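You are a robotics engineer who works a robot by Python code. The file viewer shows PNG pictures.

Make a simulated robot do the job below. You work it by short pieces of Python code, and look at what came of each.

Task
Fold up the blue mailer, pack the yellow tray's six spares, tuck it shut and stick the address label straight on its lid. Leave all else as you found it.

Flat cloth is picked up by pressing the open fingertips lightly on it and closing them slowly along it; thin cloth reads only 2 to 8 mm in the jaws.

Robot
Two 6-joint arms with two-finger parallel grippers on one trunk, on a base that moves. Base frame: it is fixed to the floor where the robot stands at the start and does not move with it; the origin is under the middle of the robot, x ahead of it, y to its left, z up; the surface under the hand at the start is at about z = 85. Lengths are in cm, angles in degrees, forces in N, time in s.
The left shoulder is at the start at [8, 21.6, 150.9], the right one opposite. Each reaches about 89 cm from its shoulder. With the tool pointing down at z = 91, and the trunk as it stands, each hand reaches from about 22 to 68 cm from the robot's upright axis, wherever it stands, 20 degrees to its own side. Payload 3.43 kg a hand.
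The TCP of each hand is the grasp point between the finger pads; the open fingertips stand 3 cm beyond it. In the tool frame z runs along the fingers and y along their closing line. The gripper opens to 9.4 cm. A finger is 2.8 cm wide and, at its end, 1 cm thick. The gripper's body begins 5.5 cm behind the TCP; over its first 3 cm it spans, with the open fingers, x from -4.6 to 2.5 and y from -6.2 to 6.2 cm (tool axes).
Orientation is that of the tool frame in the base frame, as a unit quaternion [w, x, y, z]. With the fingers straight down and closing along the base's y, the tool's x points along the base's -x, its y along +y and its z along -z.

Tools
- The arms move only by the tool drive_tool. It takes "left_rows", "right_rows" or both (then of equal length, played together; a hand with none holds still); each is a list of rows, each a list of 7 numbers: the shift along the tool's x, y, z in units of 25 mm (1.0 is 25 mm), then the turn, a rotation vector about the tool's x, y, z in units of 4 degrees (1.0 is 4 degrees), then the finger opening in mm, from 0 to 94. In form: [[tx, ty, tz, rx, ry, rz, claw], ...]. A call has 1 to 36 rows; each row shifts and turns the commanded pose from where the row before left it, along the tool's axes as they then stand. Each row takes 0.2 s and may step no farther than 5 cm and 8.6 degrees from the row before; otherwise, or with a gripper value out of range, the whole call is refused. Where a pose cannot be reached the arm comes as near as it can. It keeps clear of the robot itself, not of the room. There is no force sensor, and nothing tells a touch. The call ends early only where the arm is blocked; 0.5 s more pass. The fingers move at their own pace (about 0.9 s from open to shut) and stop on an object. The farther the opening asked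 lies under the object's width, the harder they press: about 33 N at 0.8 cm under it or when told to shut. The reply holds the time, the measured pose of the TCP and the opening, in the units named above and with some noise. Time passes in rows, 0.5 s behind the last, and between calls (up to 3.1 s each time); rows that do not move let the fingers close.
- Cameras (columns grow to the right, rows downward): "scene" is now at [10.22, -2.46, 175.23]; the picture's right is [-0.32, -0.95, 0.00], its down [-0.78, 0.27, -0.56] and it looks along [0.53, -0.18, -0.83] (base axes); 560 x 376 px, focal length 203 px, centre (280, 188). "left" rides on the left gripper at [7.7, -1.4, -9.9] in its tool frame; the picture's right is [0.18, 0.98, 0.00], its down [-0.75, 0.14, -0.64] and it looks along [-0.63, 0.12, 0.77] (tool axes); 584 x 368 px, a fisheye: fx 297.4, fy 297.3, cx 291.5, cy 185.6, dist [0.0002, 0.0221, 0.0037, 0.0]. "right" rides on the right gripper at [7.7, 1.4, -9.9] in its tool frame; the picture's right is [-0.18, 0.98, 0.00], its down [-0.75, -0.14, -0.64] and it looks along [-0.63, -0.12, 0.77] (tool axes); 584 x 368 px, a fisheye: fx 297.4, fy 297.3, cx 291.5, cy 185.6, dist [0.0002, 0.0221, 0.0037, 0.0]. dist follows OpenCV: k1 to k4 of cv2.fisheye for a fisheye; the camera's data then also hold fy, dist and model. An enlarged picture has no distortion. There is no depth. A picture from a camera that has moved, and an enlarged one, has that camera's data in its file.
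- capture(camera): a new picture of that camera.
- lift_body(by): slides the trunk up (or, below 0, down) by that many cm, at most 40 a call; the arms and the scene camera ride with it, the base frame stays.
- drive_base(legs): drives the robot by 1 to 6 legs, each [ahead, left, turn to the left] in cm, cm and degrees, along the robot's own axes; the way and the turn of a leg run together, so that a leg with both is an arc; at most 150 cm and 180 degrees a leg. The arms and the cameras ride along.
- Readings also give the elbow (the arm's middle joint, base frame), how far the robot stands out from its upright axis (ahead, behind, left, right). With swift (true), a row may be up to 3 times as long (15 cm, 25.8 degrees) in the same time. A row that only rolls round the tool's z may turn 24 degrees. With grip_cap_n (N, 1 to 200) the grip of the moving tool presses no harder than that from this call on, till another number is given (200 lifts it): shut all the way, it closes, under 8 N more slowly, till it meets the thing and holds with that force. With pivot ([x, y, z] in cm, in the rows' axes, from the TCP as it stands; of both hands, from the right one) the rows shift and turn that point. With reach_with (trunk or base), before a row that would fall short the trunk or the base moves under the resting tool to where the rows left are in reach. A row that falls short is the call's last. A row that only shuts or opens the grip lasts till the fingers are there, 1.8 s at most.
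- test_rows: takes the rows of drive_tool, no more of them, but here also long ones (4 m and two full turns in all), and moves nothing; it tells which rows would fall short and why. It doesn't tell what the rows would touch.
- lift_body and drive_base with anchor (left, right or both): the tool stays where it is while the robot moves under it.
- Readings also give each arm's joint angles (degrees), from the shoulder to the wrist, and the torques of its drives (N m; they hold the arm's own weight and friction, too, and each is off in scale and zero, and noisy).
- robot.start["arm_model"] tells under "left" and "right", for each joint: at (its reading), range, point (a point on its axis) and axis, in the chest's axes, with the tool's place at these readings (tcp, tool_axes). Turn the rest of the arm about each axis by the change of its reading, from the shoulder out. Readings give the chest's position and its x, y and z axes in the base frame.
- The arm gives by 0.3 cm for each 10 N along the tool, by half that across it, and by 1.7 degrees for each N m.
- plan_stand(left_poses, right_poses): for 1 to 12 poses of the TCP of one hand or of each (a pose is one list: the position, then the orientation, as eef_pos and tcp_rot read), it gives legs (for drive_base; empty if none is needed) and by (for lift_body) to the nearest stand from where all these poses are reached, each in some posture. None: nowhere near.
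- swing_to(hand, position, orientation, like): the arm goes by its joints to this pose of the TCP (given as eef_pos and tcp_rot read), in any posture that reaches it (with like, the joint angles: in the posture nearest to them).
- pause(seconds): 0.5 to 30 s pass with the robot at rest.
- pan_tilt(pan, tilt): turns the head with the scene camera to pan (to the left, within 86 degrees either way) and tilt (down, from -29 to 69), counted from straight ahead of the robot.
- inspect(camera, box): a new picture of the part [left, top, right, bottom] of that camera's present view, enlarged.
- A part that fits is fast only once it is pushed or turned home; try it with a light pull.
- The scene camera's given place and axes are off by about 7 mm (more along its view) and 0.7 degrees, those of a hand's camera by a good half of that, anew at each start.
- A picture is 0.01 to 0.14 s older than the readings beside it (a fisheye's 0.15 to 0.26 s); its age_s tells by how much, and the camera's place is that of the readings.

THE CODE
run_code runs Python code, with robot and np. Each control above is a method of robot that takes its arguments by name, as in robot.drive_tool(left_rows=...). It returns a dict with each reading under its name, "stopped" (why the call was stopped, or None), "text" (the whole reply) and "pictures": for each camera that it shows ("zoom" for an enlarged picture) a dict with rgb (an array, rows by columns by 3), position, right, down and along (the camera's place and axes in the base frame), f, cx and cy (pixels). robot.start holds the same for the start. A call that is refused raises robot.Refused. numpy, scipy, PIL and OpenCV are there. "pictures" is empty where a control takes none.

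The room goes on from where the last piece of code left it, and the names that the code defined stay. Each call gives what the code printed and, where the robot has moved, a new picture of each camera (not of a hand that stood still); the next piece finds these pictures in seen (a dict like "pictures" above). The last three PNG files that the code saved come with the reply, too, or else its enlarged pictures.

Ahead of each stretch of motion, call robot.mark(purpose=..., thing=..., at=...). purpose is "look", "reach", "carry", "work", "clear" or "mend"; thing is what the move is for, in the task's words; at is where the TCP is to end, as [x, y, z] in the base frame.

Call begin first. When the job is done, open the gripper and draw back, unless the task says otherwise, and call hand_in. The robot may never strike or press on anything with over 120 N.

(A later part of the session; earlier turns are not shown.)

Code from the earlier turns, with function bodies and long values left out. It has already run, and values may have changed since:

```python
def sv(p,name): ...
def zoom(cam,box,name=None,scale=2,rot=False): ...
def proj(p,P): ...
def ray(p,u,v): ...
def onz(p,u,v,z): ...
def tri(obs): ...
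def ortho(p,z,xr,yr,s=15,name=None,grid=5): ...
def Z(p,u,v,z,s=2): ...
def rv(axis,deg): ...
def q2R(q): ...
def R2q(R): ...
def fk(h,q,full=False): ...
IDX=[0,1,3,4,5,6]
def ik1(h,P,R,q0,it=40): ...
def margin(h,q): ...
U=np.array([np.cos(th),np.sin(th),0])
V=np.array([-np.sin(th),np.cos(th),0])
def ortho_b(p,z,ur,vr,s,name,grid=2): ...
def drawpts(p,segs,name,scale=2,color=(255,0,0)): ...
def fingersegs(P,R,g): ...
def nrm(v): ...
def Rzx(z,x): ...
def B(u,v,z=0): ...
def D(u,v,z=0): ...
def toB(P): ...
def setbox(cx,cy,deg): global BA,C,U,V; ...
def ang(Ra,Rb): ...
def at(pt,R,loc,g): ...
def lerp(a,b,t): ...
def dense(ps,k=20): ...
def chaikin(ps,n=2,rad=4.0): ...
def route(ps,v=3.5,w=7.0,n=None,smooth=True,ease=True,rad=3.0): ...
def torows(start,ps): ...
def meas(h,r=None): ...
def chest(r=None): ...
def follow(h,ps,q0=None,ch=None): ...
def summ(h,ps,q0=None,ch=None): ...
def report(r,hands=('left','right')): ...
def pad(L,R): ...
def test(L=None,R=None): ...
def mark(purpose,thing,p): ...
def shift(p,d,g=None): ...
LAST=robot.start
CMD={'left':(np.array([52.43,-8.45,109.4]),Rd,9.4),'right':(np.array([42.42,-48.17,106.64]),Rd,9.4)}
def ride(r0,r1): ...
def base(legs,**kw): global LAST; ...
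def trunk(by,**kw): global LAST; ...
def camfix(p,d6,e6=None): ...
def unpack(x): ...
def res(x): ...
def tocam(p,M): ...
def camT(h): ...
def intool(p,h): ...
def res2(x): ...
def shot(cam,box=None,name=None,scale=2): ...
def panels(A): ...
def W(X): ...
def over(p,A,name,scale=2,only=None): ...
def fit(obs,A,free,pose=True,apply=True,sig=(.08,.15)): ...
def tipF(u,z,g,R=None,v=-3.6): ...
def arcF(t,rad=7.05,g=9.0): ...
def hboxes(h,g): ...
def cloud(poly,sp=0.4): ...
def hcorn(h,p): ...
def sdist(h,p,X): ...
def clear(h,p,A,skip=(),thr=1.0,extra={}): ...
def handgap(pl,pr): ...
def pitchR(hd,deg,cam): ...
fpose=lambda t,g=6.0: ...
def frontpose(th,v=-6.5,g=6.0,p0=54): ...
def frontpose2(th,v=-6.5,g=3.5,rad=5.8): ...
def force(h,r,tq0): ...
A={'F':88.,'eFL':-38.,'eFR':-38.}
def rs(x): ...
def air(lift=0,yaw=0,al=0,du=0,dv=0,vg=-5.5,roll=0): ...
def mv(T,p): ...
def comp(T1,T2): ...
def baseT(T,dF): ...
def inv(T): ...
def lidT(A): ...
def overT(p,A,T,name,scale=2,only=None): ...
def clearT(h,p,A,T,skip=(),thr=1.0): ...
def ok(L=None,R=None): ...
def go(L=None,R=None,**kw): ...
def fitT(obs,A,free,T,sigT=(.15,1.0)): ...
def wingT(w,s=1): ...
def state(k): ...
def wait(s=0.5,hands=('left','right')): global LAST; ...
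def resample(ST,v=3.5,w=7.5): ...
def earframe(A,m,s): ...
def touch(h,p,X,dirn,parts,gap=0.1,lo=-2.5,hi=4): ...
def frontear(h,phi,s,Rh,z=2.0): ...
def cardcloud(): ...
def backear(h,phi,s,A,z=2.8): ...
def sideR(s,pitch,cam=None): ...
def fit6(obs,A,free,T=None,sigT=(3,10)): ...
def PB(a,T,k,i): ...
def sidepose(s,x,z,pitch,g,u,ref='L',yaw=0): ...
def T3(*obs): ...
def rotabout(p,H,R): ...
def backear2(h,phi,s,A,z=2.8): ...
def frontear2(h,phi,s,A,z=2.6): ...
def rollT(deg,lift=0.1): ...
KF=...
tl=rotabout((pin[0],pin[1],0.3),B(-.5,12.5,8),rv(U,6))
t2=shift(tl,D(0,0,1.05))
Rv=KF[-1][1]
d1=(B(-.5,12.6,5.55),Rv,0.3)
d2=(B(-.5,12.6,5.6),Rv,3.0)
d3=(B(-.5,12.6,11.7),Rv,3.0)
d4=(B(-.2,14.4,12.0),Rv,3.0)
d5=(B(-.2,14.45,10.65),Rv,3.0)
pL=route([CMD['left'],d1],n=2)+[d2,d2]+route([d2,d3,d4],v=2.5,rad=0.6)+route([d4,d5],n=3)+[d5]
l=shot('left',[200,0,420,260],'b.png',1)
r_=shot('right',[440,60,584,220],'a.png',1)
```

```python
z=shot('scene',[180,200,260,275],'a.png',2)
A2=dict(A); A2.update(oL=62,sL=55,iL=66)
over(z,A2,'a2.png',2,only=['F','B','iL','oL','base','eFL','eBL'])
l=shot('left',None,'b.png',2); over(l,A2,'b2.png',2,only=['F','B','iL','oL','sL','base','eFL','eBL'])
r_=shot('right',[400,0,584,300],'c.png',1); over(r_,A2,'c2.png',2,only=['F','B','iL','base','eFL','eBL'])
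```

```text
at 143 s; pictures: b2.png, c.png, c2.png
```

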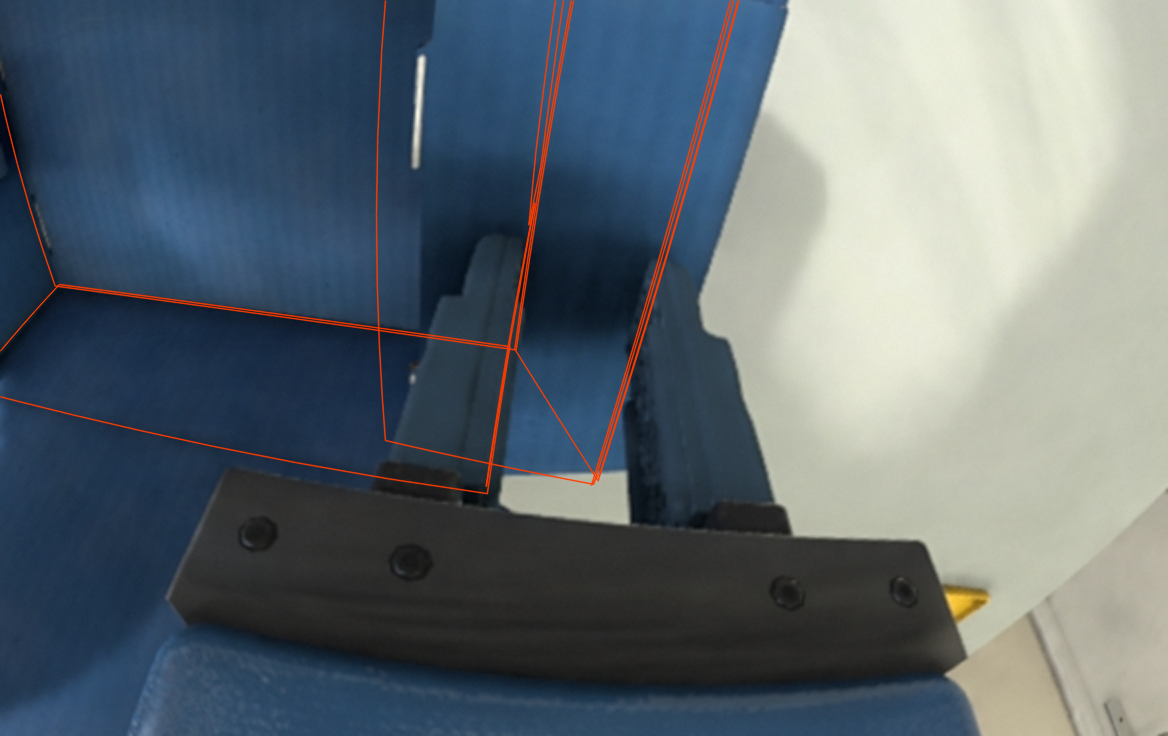

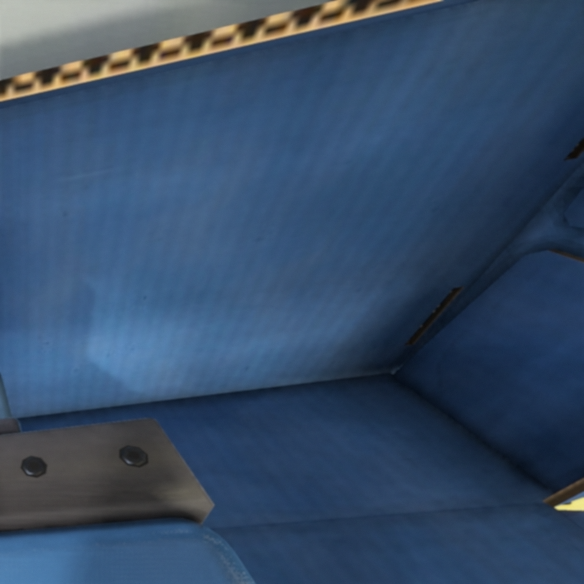

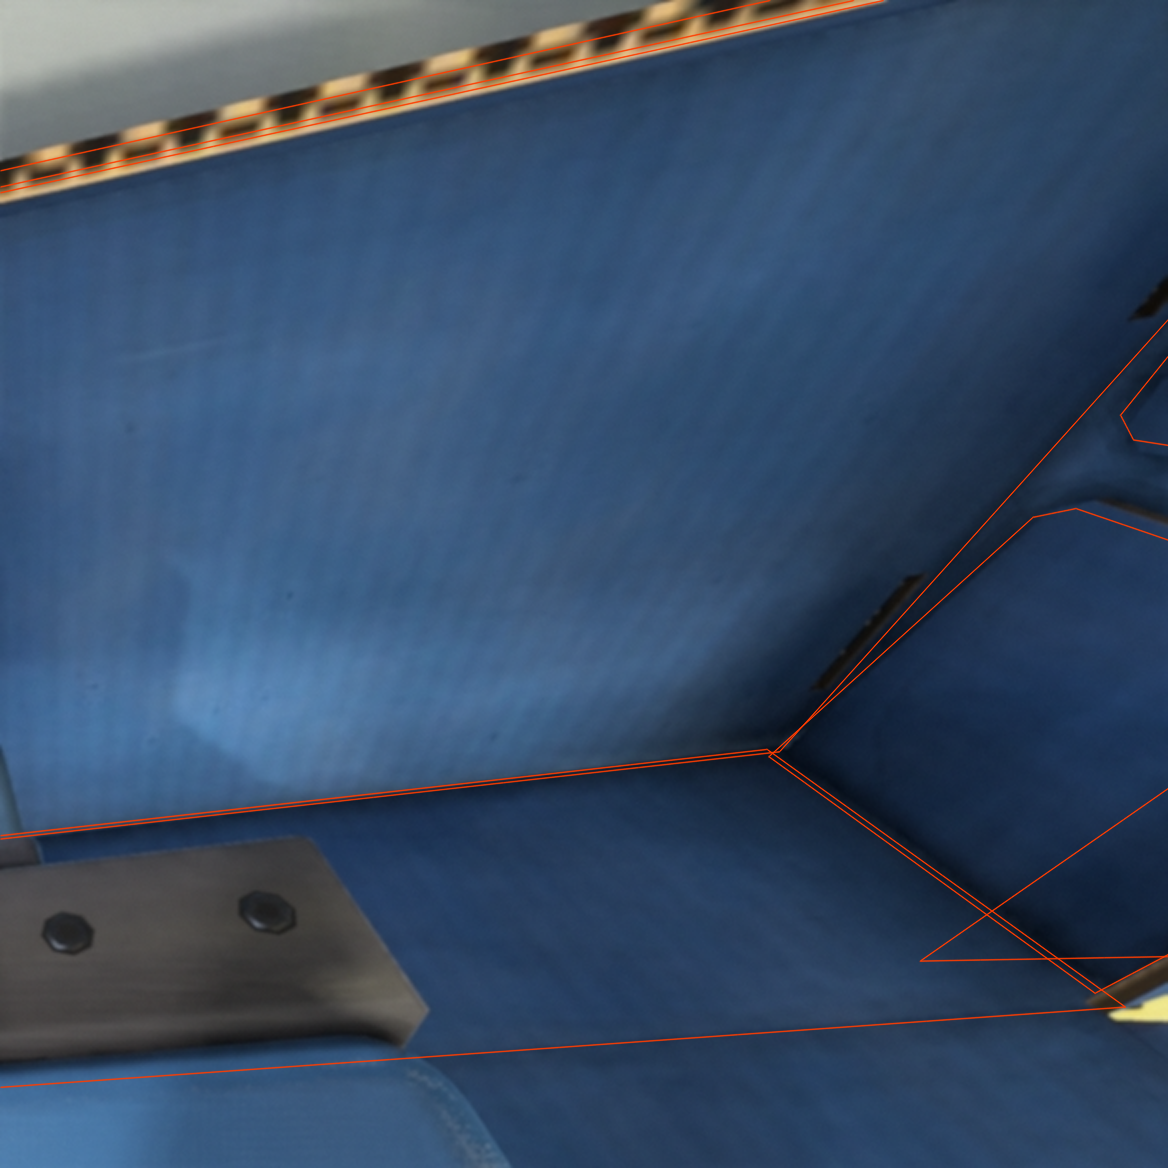

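```python
A2.update(oL=52,sL=55,iL=58)
over(l,A2,'b2.png',2,only=['iL','oL','sL'])
def deep(s,th,ph,g,ztip,utip=2.3,slack=0.0):
    R=rv(U,s*ph)@rv(V,-th)@sidepose(s,0.35,2,90,2.2,0)[1]
    p=at(B(utip,0,ztip),R,(0,0,3),g)
    # centre plane passes v_c at z=8
    vc=s*(12.95+slack-(g-0.45)/2)
    y=R[:,1]; t=((B(0,vc,8)-p[0])@y)/(V@y)
    return shift(p,V*t)
k1=(B(-.3,15.9,12.4),Rv,5.5)
k2=sidepose(1,7.0,7.8,76,7.0,-.5)
k3=sidepose(1,5.4,5.2,54,6.9,-.5)
k4=sidepose(1,2.2,5.6,57,6.6,-.5)
k5=sidepose(1,0.2,5.8,72,6.2,-.3)
k6=sidepose(1,0.3,4.9,87,5.6,0.3); k6=rotabout(k6,k6[0]+3*k6[1][:,2],rv(V,-10))
k7=deep(1,25,0,5.0,2.1,slack=0.1)
k8=deep(1,25,5,1.6,2.2,slack=0.1)
k9=deep(1,25,5,1.55,0.95,slack=0.05)
Af=dict(A); Af.update(oL=90,sL=90,iL=90,eFL=90,eBL=90)
for nm,k,a in (('k1',k1,A2),('k2',k2,A2),('k3',k3,A2),('k4',k4,Af),('k5',k5,Af),('k6',k6,Af),('k7',k7,Af),('k8',k8,Af),('k9',k9,Af)):
    tp=lambda sg:toB(k[0]+k[1]@np.array([0,sg*k[2]/2,3])).round(1)
    print(nm,toB(k[0]).round(2),tp(1),tp(-1),clear('left',k,a,thr=0.9),round(handgap(k,CMD['right']),1))
pL=route([CMD['left'],k1,k2,k3,k4,k5,k6,k7],v=1.6,w=5.5,rad=0.8)
summ('left',pL+[k8,k9]); print(len(pL))
```

```text
k1 [-0.3 15.9 12.4] [-0.3 18.7  9.4] [-0.3 13.2  9.4] [] 18.2
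k2 [-0.5  17.18 11.56] [-0.5 19.8  7.8] [-0.5 13.1  9.5] [] 19.2
k3 [-0.5  17.22  9.65] [-0.5 18.2  5.2] [-0.5 12.7  9.3] [] 19.0
k4 [-0.5  13.92  9.91] [-0.5 15.   5.6] [-0.5  9.5  9.2] [] 15.8
k5 [-0.3  11.03  9.61] [-0.3 13.   5.8] [-0.3  7.2  7.7] ['eFL/f+ 0.58', 'eBL/f+ 0.59', 'oL/f+ 0.28', 'sL/f+ 0.82', 'iL/f+ 0.83'] 13.6
k6 [-0.22 10.51  8.  ] [ 0.3 13.2  4.9] [0.3 7.6 5.2] ['eFL/f+ 0.69', 'eBL/f+ 0.68', 'oL/f+ 0.38', 'sL/f+u 0.44'] 12.7
k7 [ 1.03 10.77  4.82] [ 2.3 13.3  2.1] [2.3 8.3 2.1] ['eFL/f+u 0.80', 'eBL/f+ 0.80', 'oL/f+u 0.50', 'sL/f+u 0.42', 'iL/rail 0.83'] 12.7
k8 [ 1.03 12.75  4.91] [ 2.3 13.8  2.3] [ 2.3 12.2  2.1] ['eFL/f-u 0.56', 'eBL/f- 0.23', 'oL/f+u 0.51', 'sL/f+u 0.44', 'iL/f- 0.03'] 13.8
k9 [ 1.03 12.83  3.66] [ 2.3 13.8  1. ] [ 2.3 12.3  0.9] ['base/f- 0.06', 'F/cam 0.66', 'eFL/rail 0.12', 'eBL/f- 0.16', 'oL/rail -0.14', 'sL/rail -0.21', 'iL/rail -0.17', 'table/f- 0.21'] 13.9
left 21 rows err 0.00 margin 7@1 dq 7 elbowz 111 wristz 107 minJ6 68 q@ [  -6.    5.  103.    2. -108.    7.] qend [-16.  -5.  96. -12. -68.  18.]
19
at 143 s; pictures: b2.png
```

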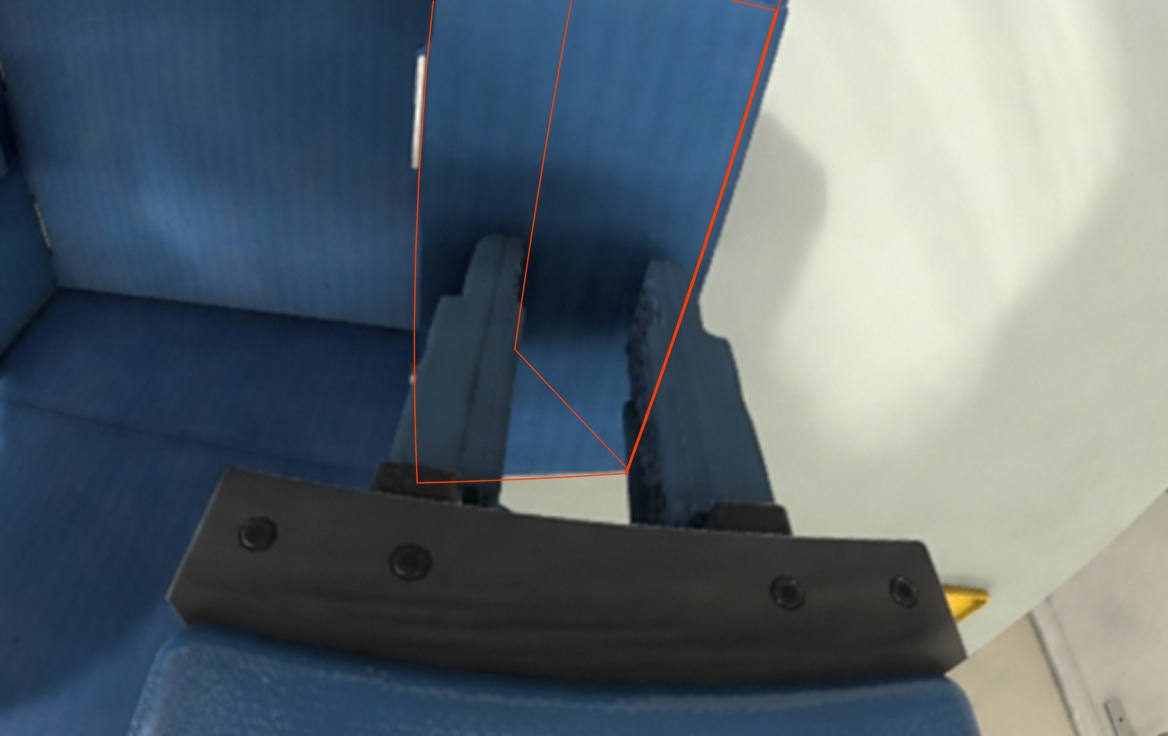

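```python
k7=deep(1,28,0,5.0,2.3,utip=1.6,slack=0.1)
k8=deep(1,28,5,1.6,2.4,utip=1.6,slack=0.1)
k9=deep(1,28,5,1.55,1.2,utip=1.6,slack=0.05)
for nm,k in (('k7',k7),('k8',k8),('k9',k9)): print(nm,clear('left',k,Af,thr=0.9))
pL=route([CMD['left'],k1,k2,k3,k4,k5,k6,k7],v=1.5,w=5.5,rad=0.8)
mark('mend','left inner wall of the mailer',k7[0])
go(pL,None)
l=shot('left',None,'b.png',2)
r_=shot('right',[440,60,584,220],'a.png',1); over(r_,A,'a2.png',1,only=['slotL1','slotL-1','base'])
TQ0=LAST['left_joint torques']
```

```text
k7 ['eFL/f+u 0.80', 'eBL/f+ 0.80', 'oL/f+u 0.50', 'sL/f+u 0.42', 'iL/rail 0.73']
k8 ['eFL/f- 0.43', 'eBL/f- 0.27', 'oL/f+u 0.51', 'sL/f+u 0.44', 'iL/f- 0.03']
k9 ['base/f- 0.24', 'eFL/rail 0.04', 'eBL/f- 0.17', 'oL/rail -0.22', 'sL/rail -0.20', 'iL/rail -0.26', 'table/f- 0.39']
left B [ 0.15 10.72  4.92] dev [-0.05 -0.05 -0.03] rot 0.3 open 4.93 tq [-2.14  7.31  9.2   0.17  0.67  0.13]
at 148 s; pictures: scene, left, a.png, a2.png
```

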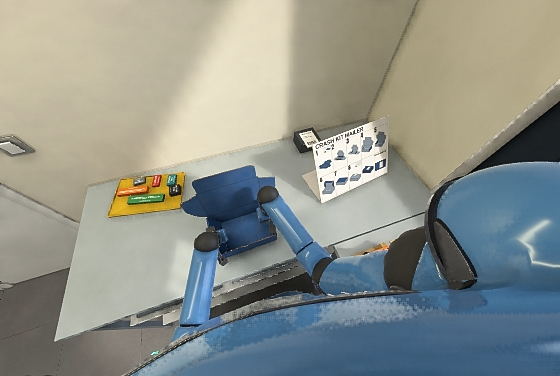

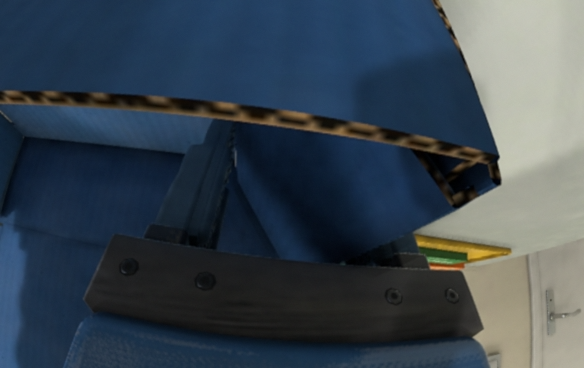

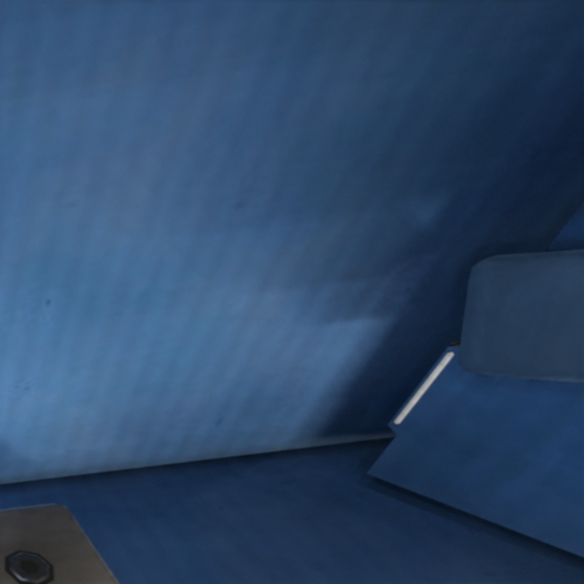

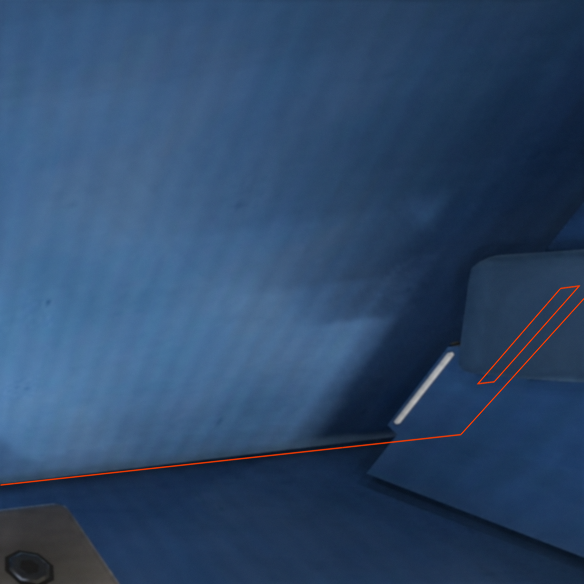

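```python
pL=route([CMD['left'],k8],n=7)+[k8]
mark('work','left inner wall of the mailer',k8[0])
go(pL,None)
l=shot('left',[380,90,560,260],'b.png',1)
r_=shot('right',[440,60,584,220],'a.png',1); over(r_,A,'a2.png',1,only=['slotL1','slotL-1','base'])
```

```text
left B [ 0.31 12.67  5.05] dev [ 0.12 -0.06  0.01] rot 0.7 open 1.71 tq [-1.58  7.51  7.82 -0.98  0.31  0.1 ]
at 150 s; pictures: scene, left, b.png, a.png, a2.png
```

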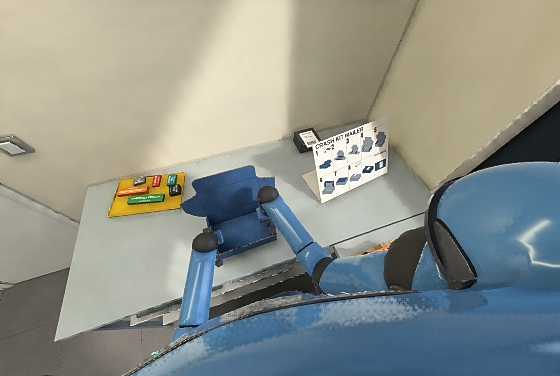

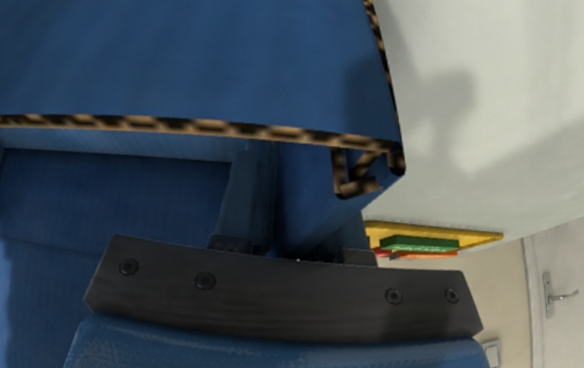

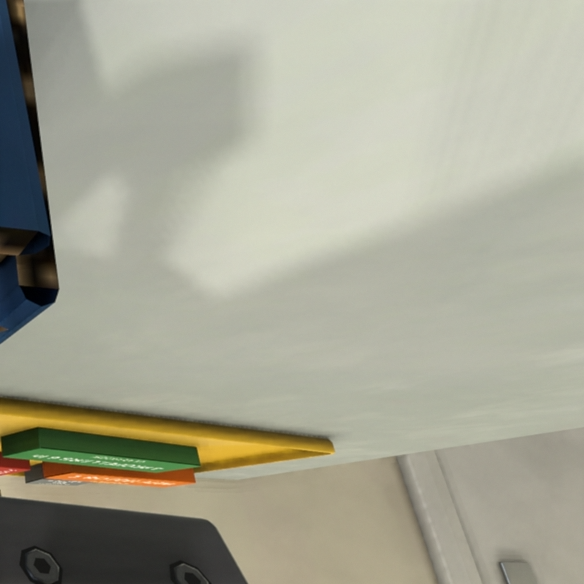

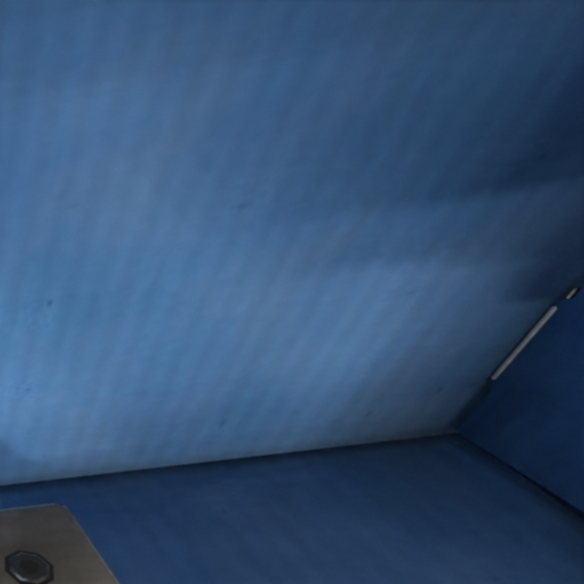

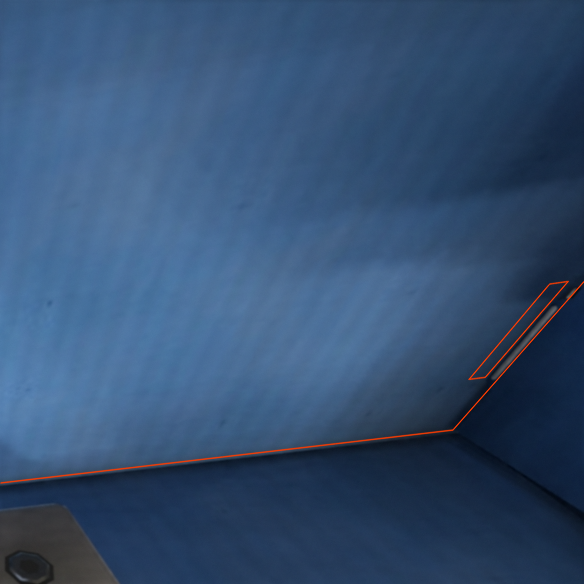

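```python
l=shot('left',[300,110,430,240],'b.png',1)
r_=shot('right',[530,105,584,175],'a.png',1)
```

```text
at 150 s; pictures: b.png, a.png
```

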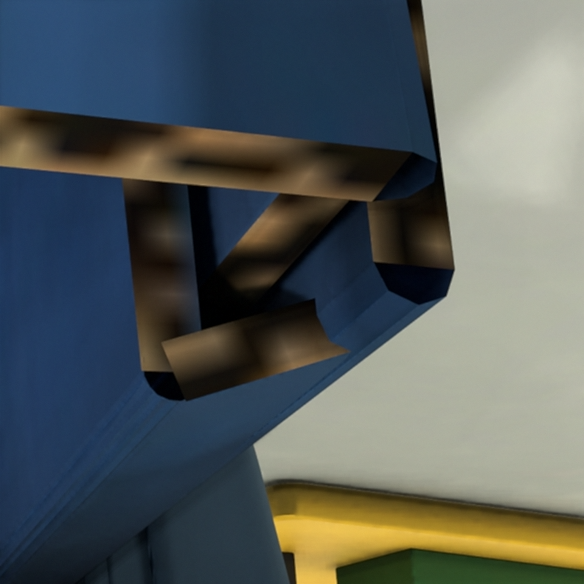

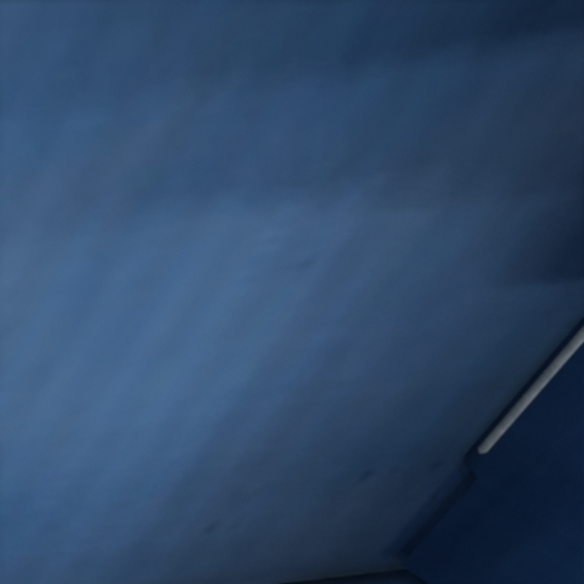

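```python
k8b=deep(1,28,6,1.6,2.45,utip=1.6,slack=0.15); k8b=(k8b[0],k8b[1],1.25)
go([k8b,k8b],None)
l=shot('left',[300,110,430,240],'b.png',1)
r_=shot('right',[490,70,584,190],'a.png',1)
```

```text
left B [ 0.32 12.62  5.04] dev [ 0.12 -0.21 -0.04] rot 0.7 open 1.56 tq [-1.5   6.33  8.24 -1.07  0.21 -0.05]
at 150 s; pictures: scene, b.png, a.png
```

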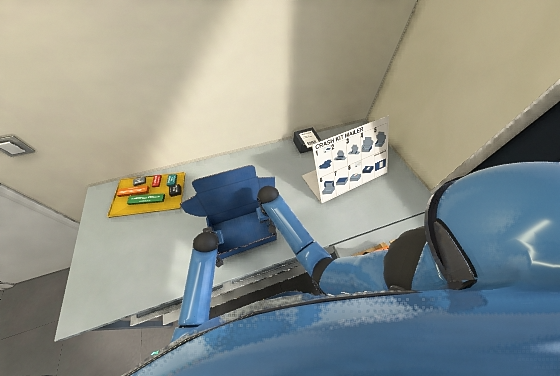

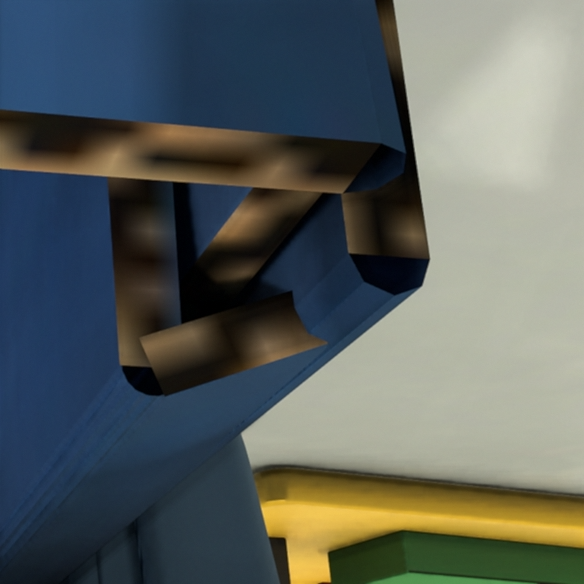

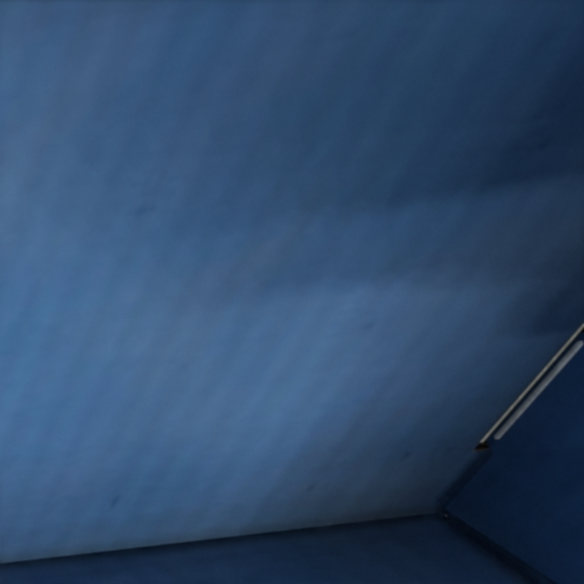

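```python
TQ0=LAST['left_joint torques']
k9=shift(k8b,D(0,0,-0.9))
mark('work','left inner wall of the mailer',k9[0])
go(route([CMD['left'],k9],n=3)+[k9],None)
print(force('left',LAST,TQ0))
l=shot('left',[300,110,430,240],'b.png',1)
r_=shot('right',[490,70,584,190],'a.png',1)
```

```text
left B [ 0.28 12.78  4.78] dev [ 0.09 -0.05  0.6 ] rot 1.0 open 1.63 tq [-2.68  2.64  3.28 -0.46 -0.62 -0.02]
Traceback (most recent call last):
  File "code107", line 5, in <module>
    print(force('left',LAST,TQ0))
          ~~~~~^^^^^^^^^^^^^^^^^
  File "code41", line 8, in force
    J=np.array([np.cross(axs[i],tip-pts[i])/100 for i in IDX]); dt=np.array(r[h+'_joint torques'])[IDX]-tq0
                                                                   ~~~~~~~~~~~~~~~~~~~~~~~~~~~~~~~~~~~~^~~~
ValueError: operands could not be broadcast together with shapes (6,) (7,)
at 151 s; pictures: scene, left
```

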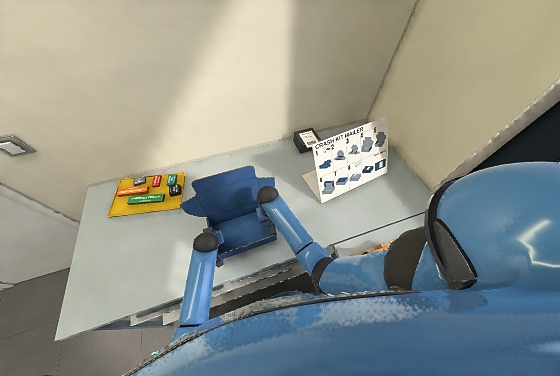

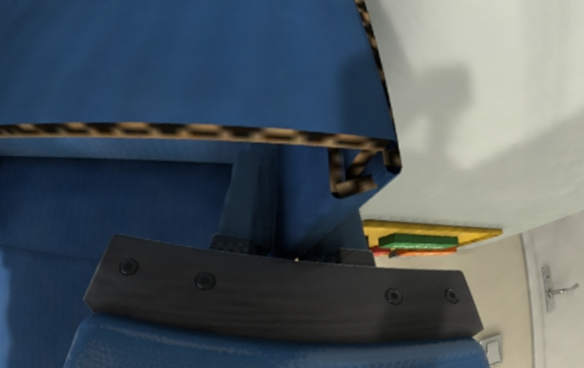

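```python
print(force('left',LAST,np.array(TQ0)[IDX]))
l=shot('left',[300,110,430,240],'b.png',1)
r_=shot('right',[490,70,584,190],'a.png',1)
l2=shot('left',[0,100,120,230],'c.png',1)
```

```text
[  1.61  -0.94 -12.53]
at 151 s; pictures: b.png, a.png, c.png
```

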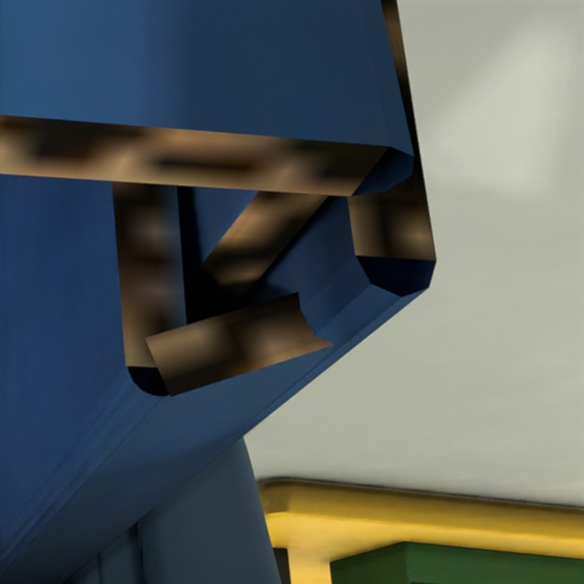

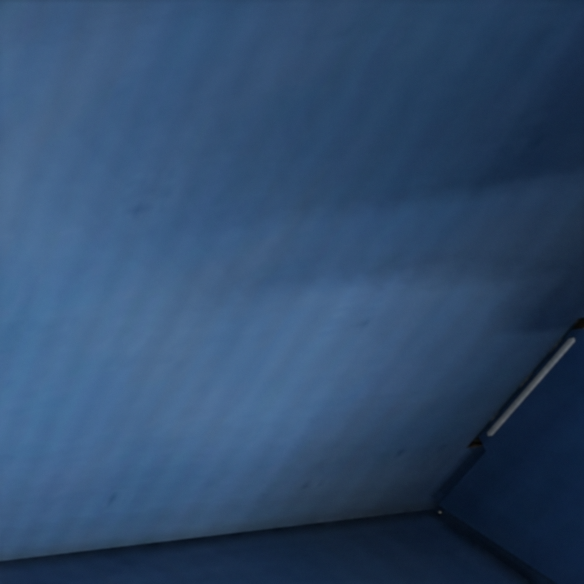

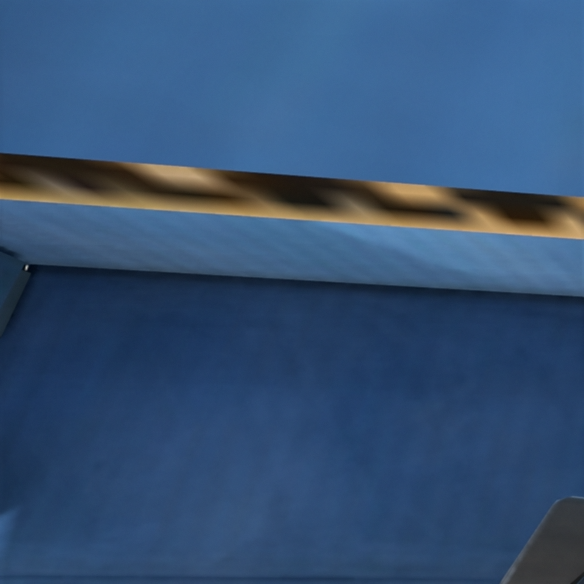

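```python
k10=rotabout(shift(k9,D(0,0,-0.4),1.56),B(0,12.6,8),rv(U,1.0))
print(clear('left',k10,Af,thr=0.9))
go(route([CMD['left'],k10],n=2)+[k10,k10],None)
print(force('left',LAST,np.array(TQ0)[IDX]))
l=shot('left',[300,110,430,240],'b.png',1)
r_=shot('right',[490,70,584,190],'a.png',1)
```

```text
['base/f- 0.14', 'eFL/rail 0.01', 'eBL/f- -0.01', 'oL/rail -0.26', 'sL/rail -0.26', 'iL/rail -0.32', 'table/f- 0.29']
left B [ 0.32 12.77  4.41] dev [ 0.13 -0.13  0.62] rot 1.1 open 1.72 tq [-0.86  1.64  2.96 -0.59 -0.59 -0.02]
[  3.07   0.65 -14.38]
at 152 s; pictures: scene, left, b.png, a.png
```

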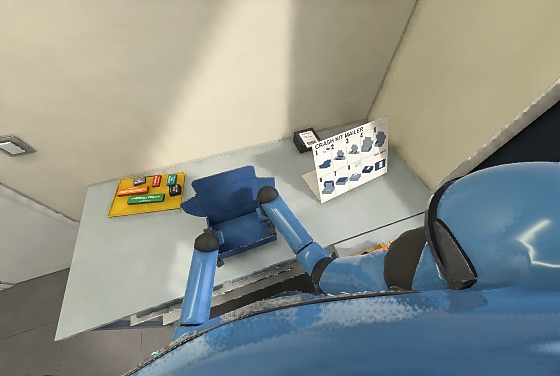

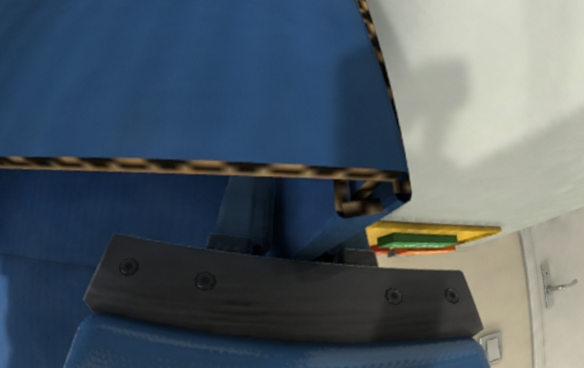

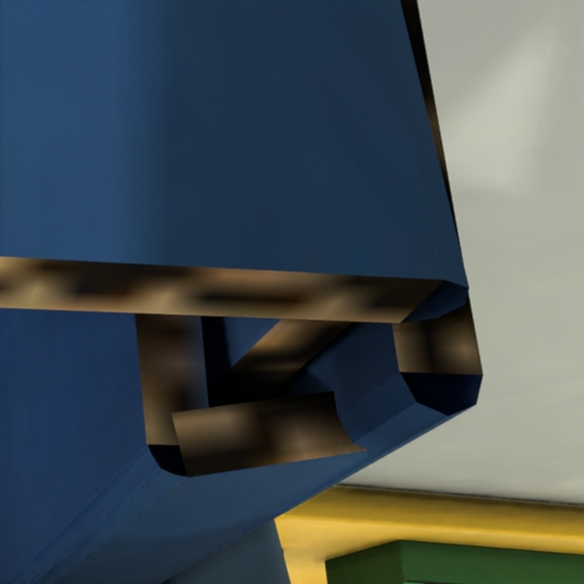

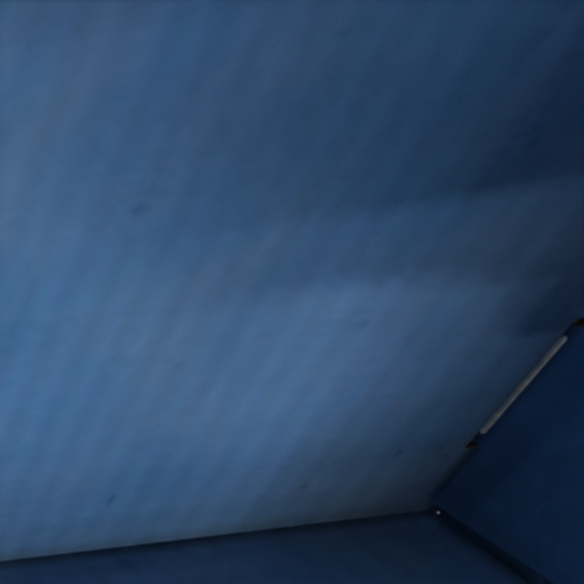

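```python
k11=shift(k10,D(0,0,-0.4))
go([k11,k11],None)
print(force('left',LAST,np.array(TQ0)[IDX]))
l=shot('left',[300,130,430,260],'b.png',1)
r_=shot('right',[490,70,584,190],'a.png',1)
```

```text
left B [ 0.32 12.69  4.34] dev [ 0.13 -0.21  0.95] rot 1.1 open 1.77 tq [-1.8   1.15  0.04 -0.16 -0.78 -0.07]
[  5.94  -0.6  -22.72]
at 153 s; pictures: scene, b.png, a.png
```

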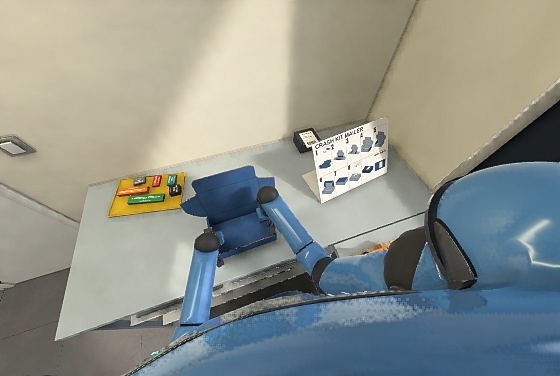

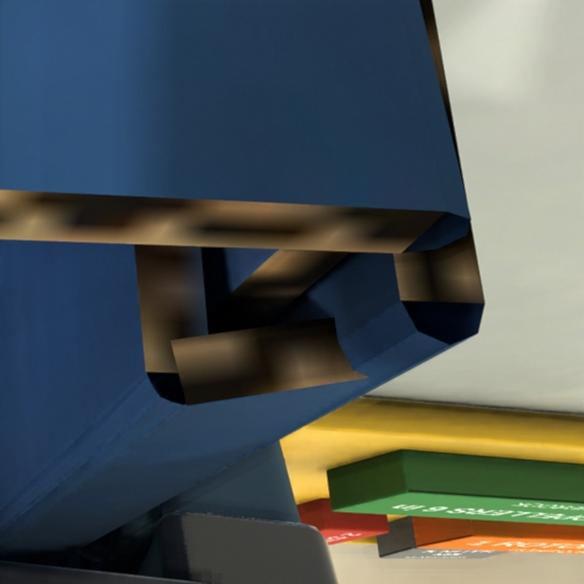

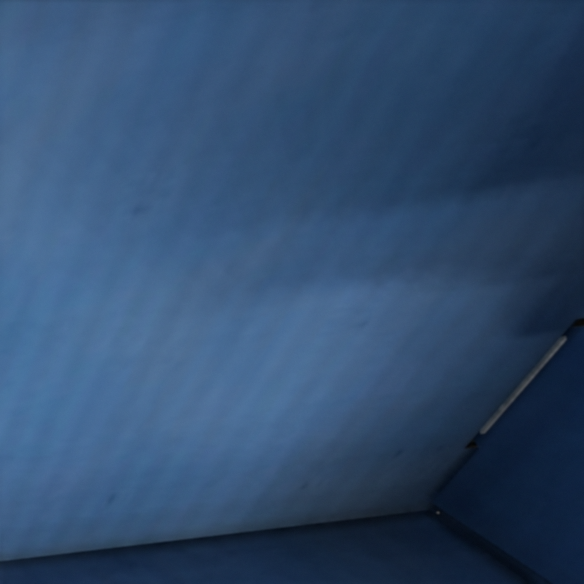

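```python
k12=shift(k10,D(0,0,0.1),2.9)
k13=shift(k10,D(0,0,1.6),2.9)
mark('clear','left side wall of the mailer',k13[0])
go([shift(k11,D(0,0,0.2),2.2),k12,k12]+route([k12,k13],n=3),None)
l=shot('left',[270,40,430,200],'b.png',1)
r_=shot('right',[490,70,584,190],'a.png',1)
```

```text
left B [ 0.29 12.81  5.3 ] dev [ 0.1  -0.1  -0.09] rot 0.2 open 2.87 tq [-2.27  6.51  8.57 -0.24  0.51  0.13]
at 154 s; pictures: scene, left, b.png, a.png
```

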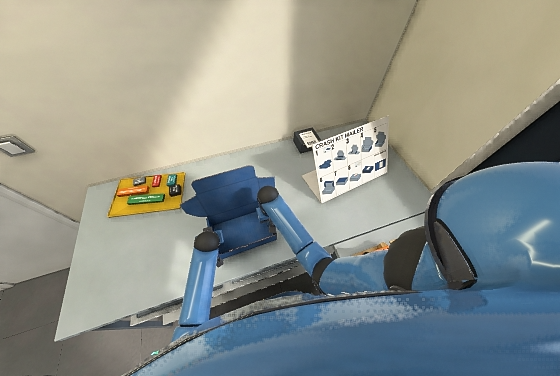

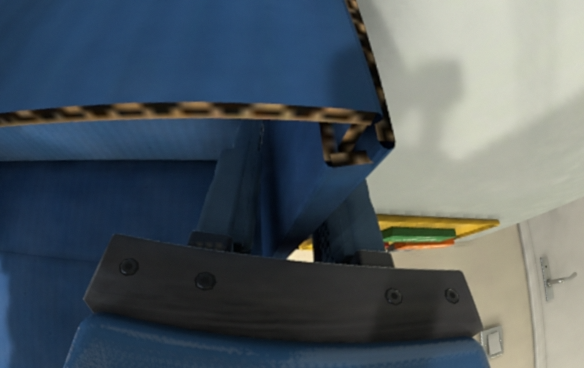

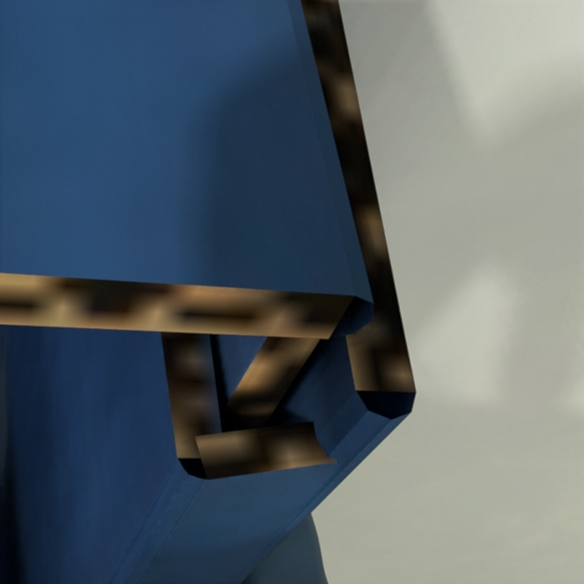

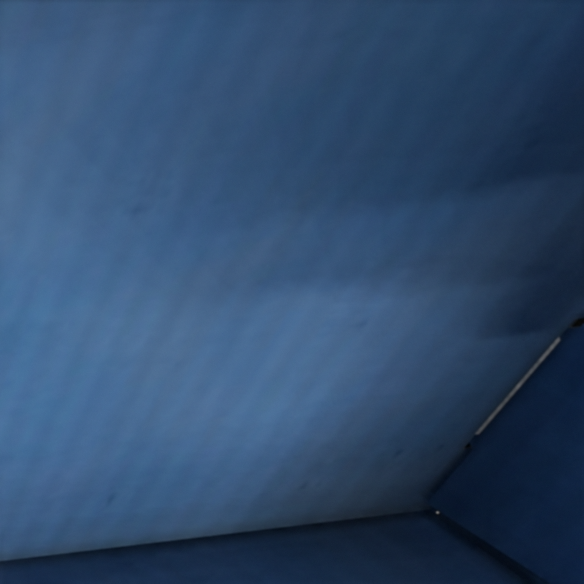

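```python
A.update(oL=90,sL=90,iL=90,eFL=90,eBL=90)
zt=shot('scene',[100,165,195,225],'a.png',3)
lt=shot('left',[370,190,520,280],'b.png',3)
print(zt['position'],lt['position'])
print(robot.start.keys())
print({k:v for k,v in LAST.items() if k not in('pictures','text')})
```

```text
[ 18.69  -5.93 171.71] [45.86  3.54 94.89]
dict_keys(['stopped', 'text', 'time', 'left_eef_pos', 'left_tcp_rot', 'left_opening', 'left_joint angles', 'left_joint torques', 'left_elbow', 'right_eef_pos', 'right_tcp_rot', 'right_opening', 'right_joint angles', 'right_joint torques', 'right_elbow', 'trunk travel left (down, up)', 'robot x, y, heading', 'stands out', 'chest position', 'chest axes', 'head pan, tilt', 'pictures', 'arm_model'])
{'stopped': None, 'time': 154.4, 'left_eef_pos': [57.74, 3.39, 90.35], 'left_tcp_rot': [0.245, 0.101, 0.964, 0.037], 'left_opening': 2.87, 'left_joint angles': [-18.2, -7.7, 0.0, 100.5, -15.6, -68.5, 19.5], 'left_joint torques': [-2.27, 6.51, 0.43, 8.57, -0.24, 0.51, 0.13], 'left_elbow': [19.99, 18.58, 110.37], 'right_eef_pos': [52.3, -21.36, 90.33], 'right_tcp_rot': [0.001, 0.082, 0.997, -0.001], 'right_opening': 1.31, 'right_joint angles': [-15.4, 6.1, 0.0, 89.6, -0.1, -95.6, 14.0], 'right_joint torques': [-0.15, 9.74, 0.89, 8.15, -0.07, 0.19, -0.1], 'right_elbow': [20.67, -23.91, 111.37], "left joints allow a turn about the tool's z of": [190.0, -150.0], 'trunk travel left (down, up)': [-80.0, 4.0], 'robot x, y, heading': [9.36, -1.86, -10.9], 'stands out': [50.8, 40.2, 34.2, 34.7], 'chest position': [9.12, -1.76, 147.07], 'chest axes': [[0.9825, -0.1863, -0.0001], [0.1863, 0.9825, 0.0], [0.0001, 0.0, 1.0]], 'head pan, tilt': [-18.8, 55.9]}
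at 154 s; pictures: a.png, b.png
```

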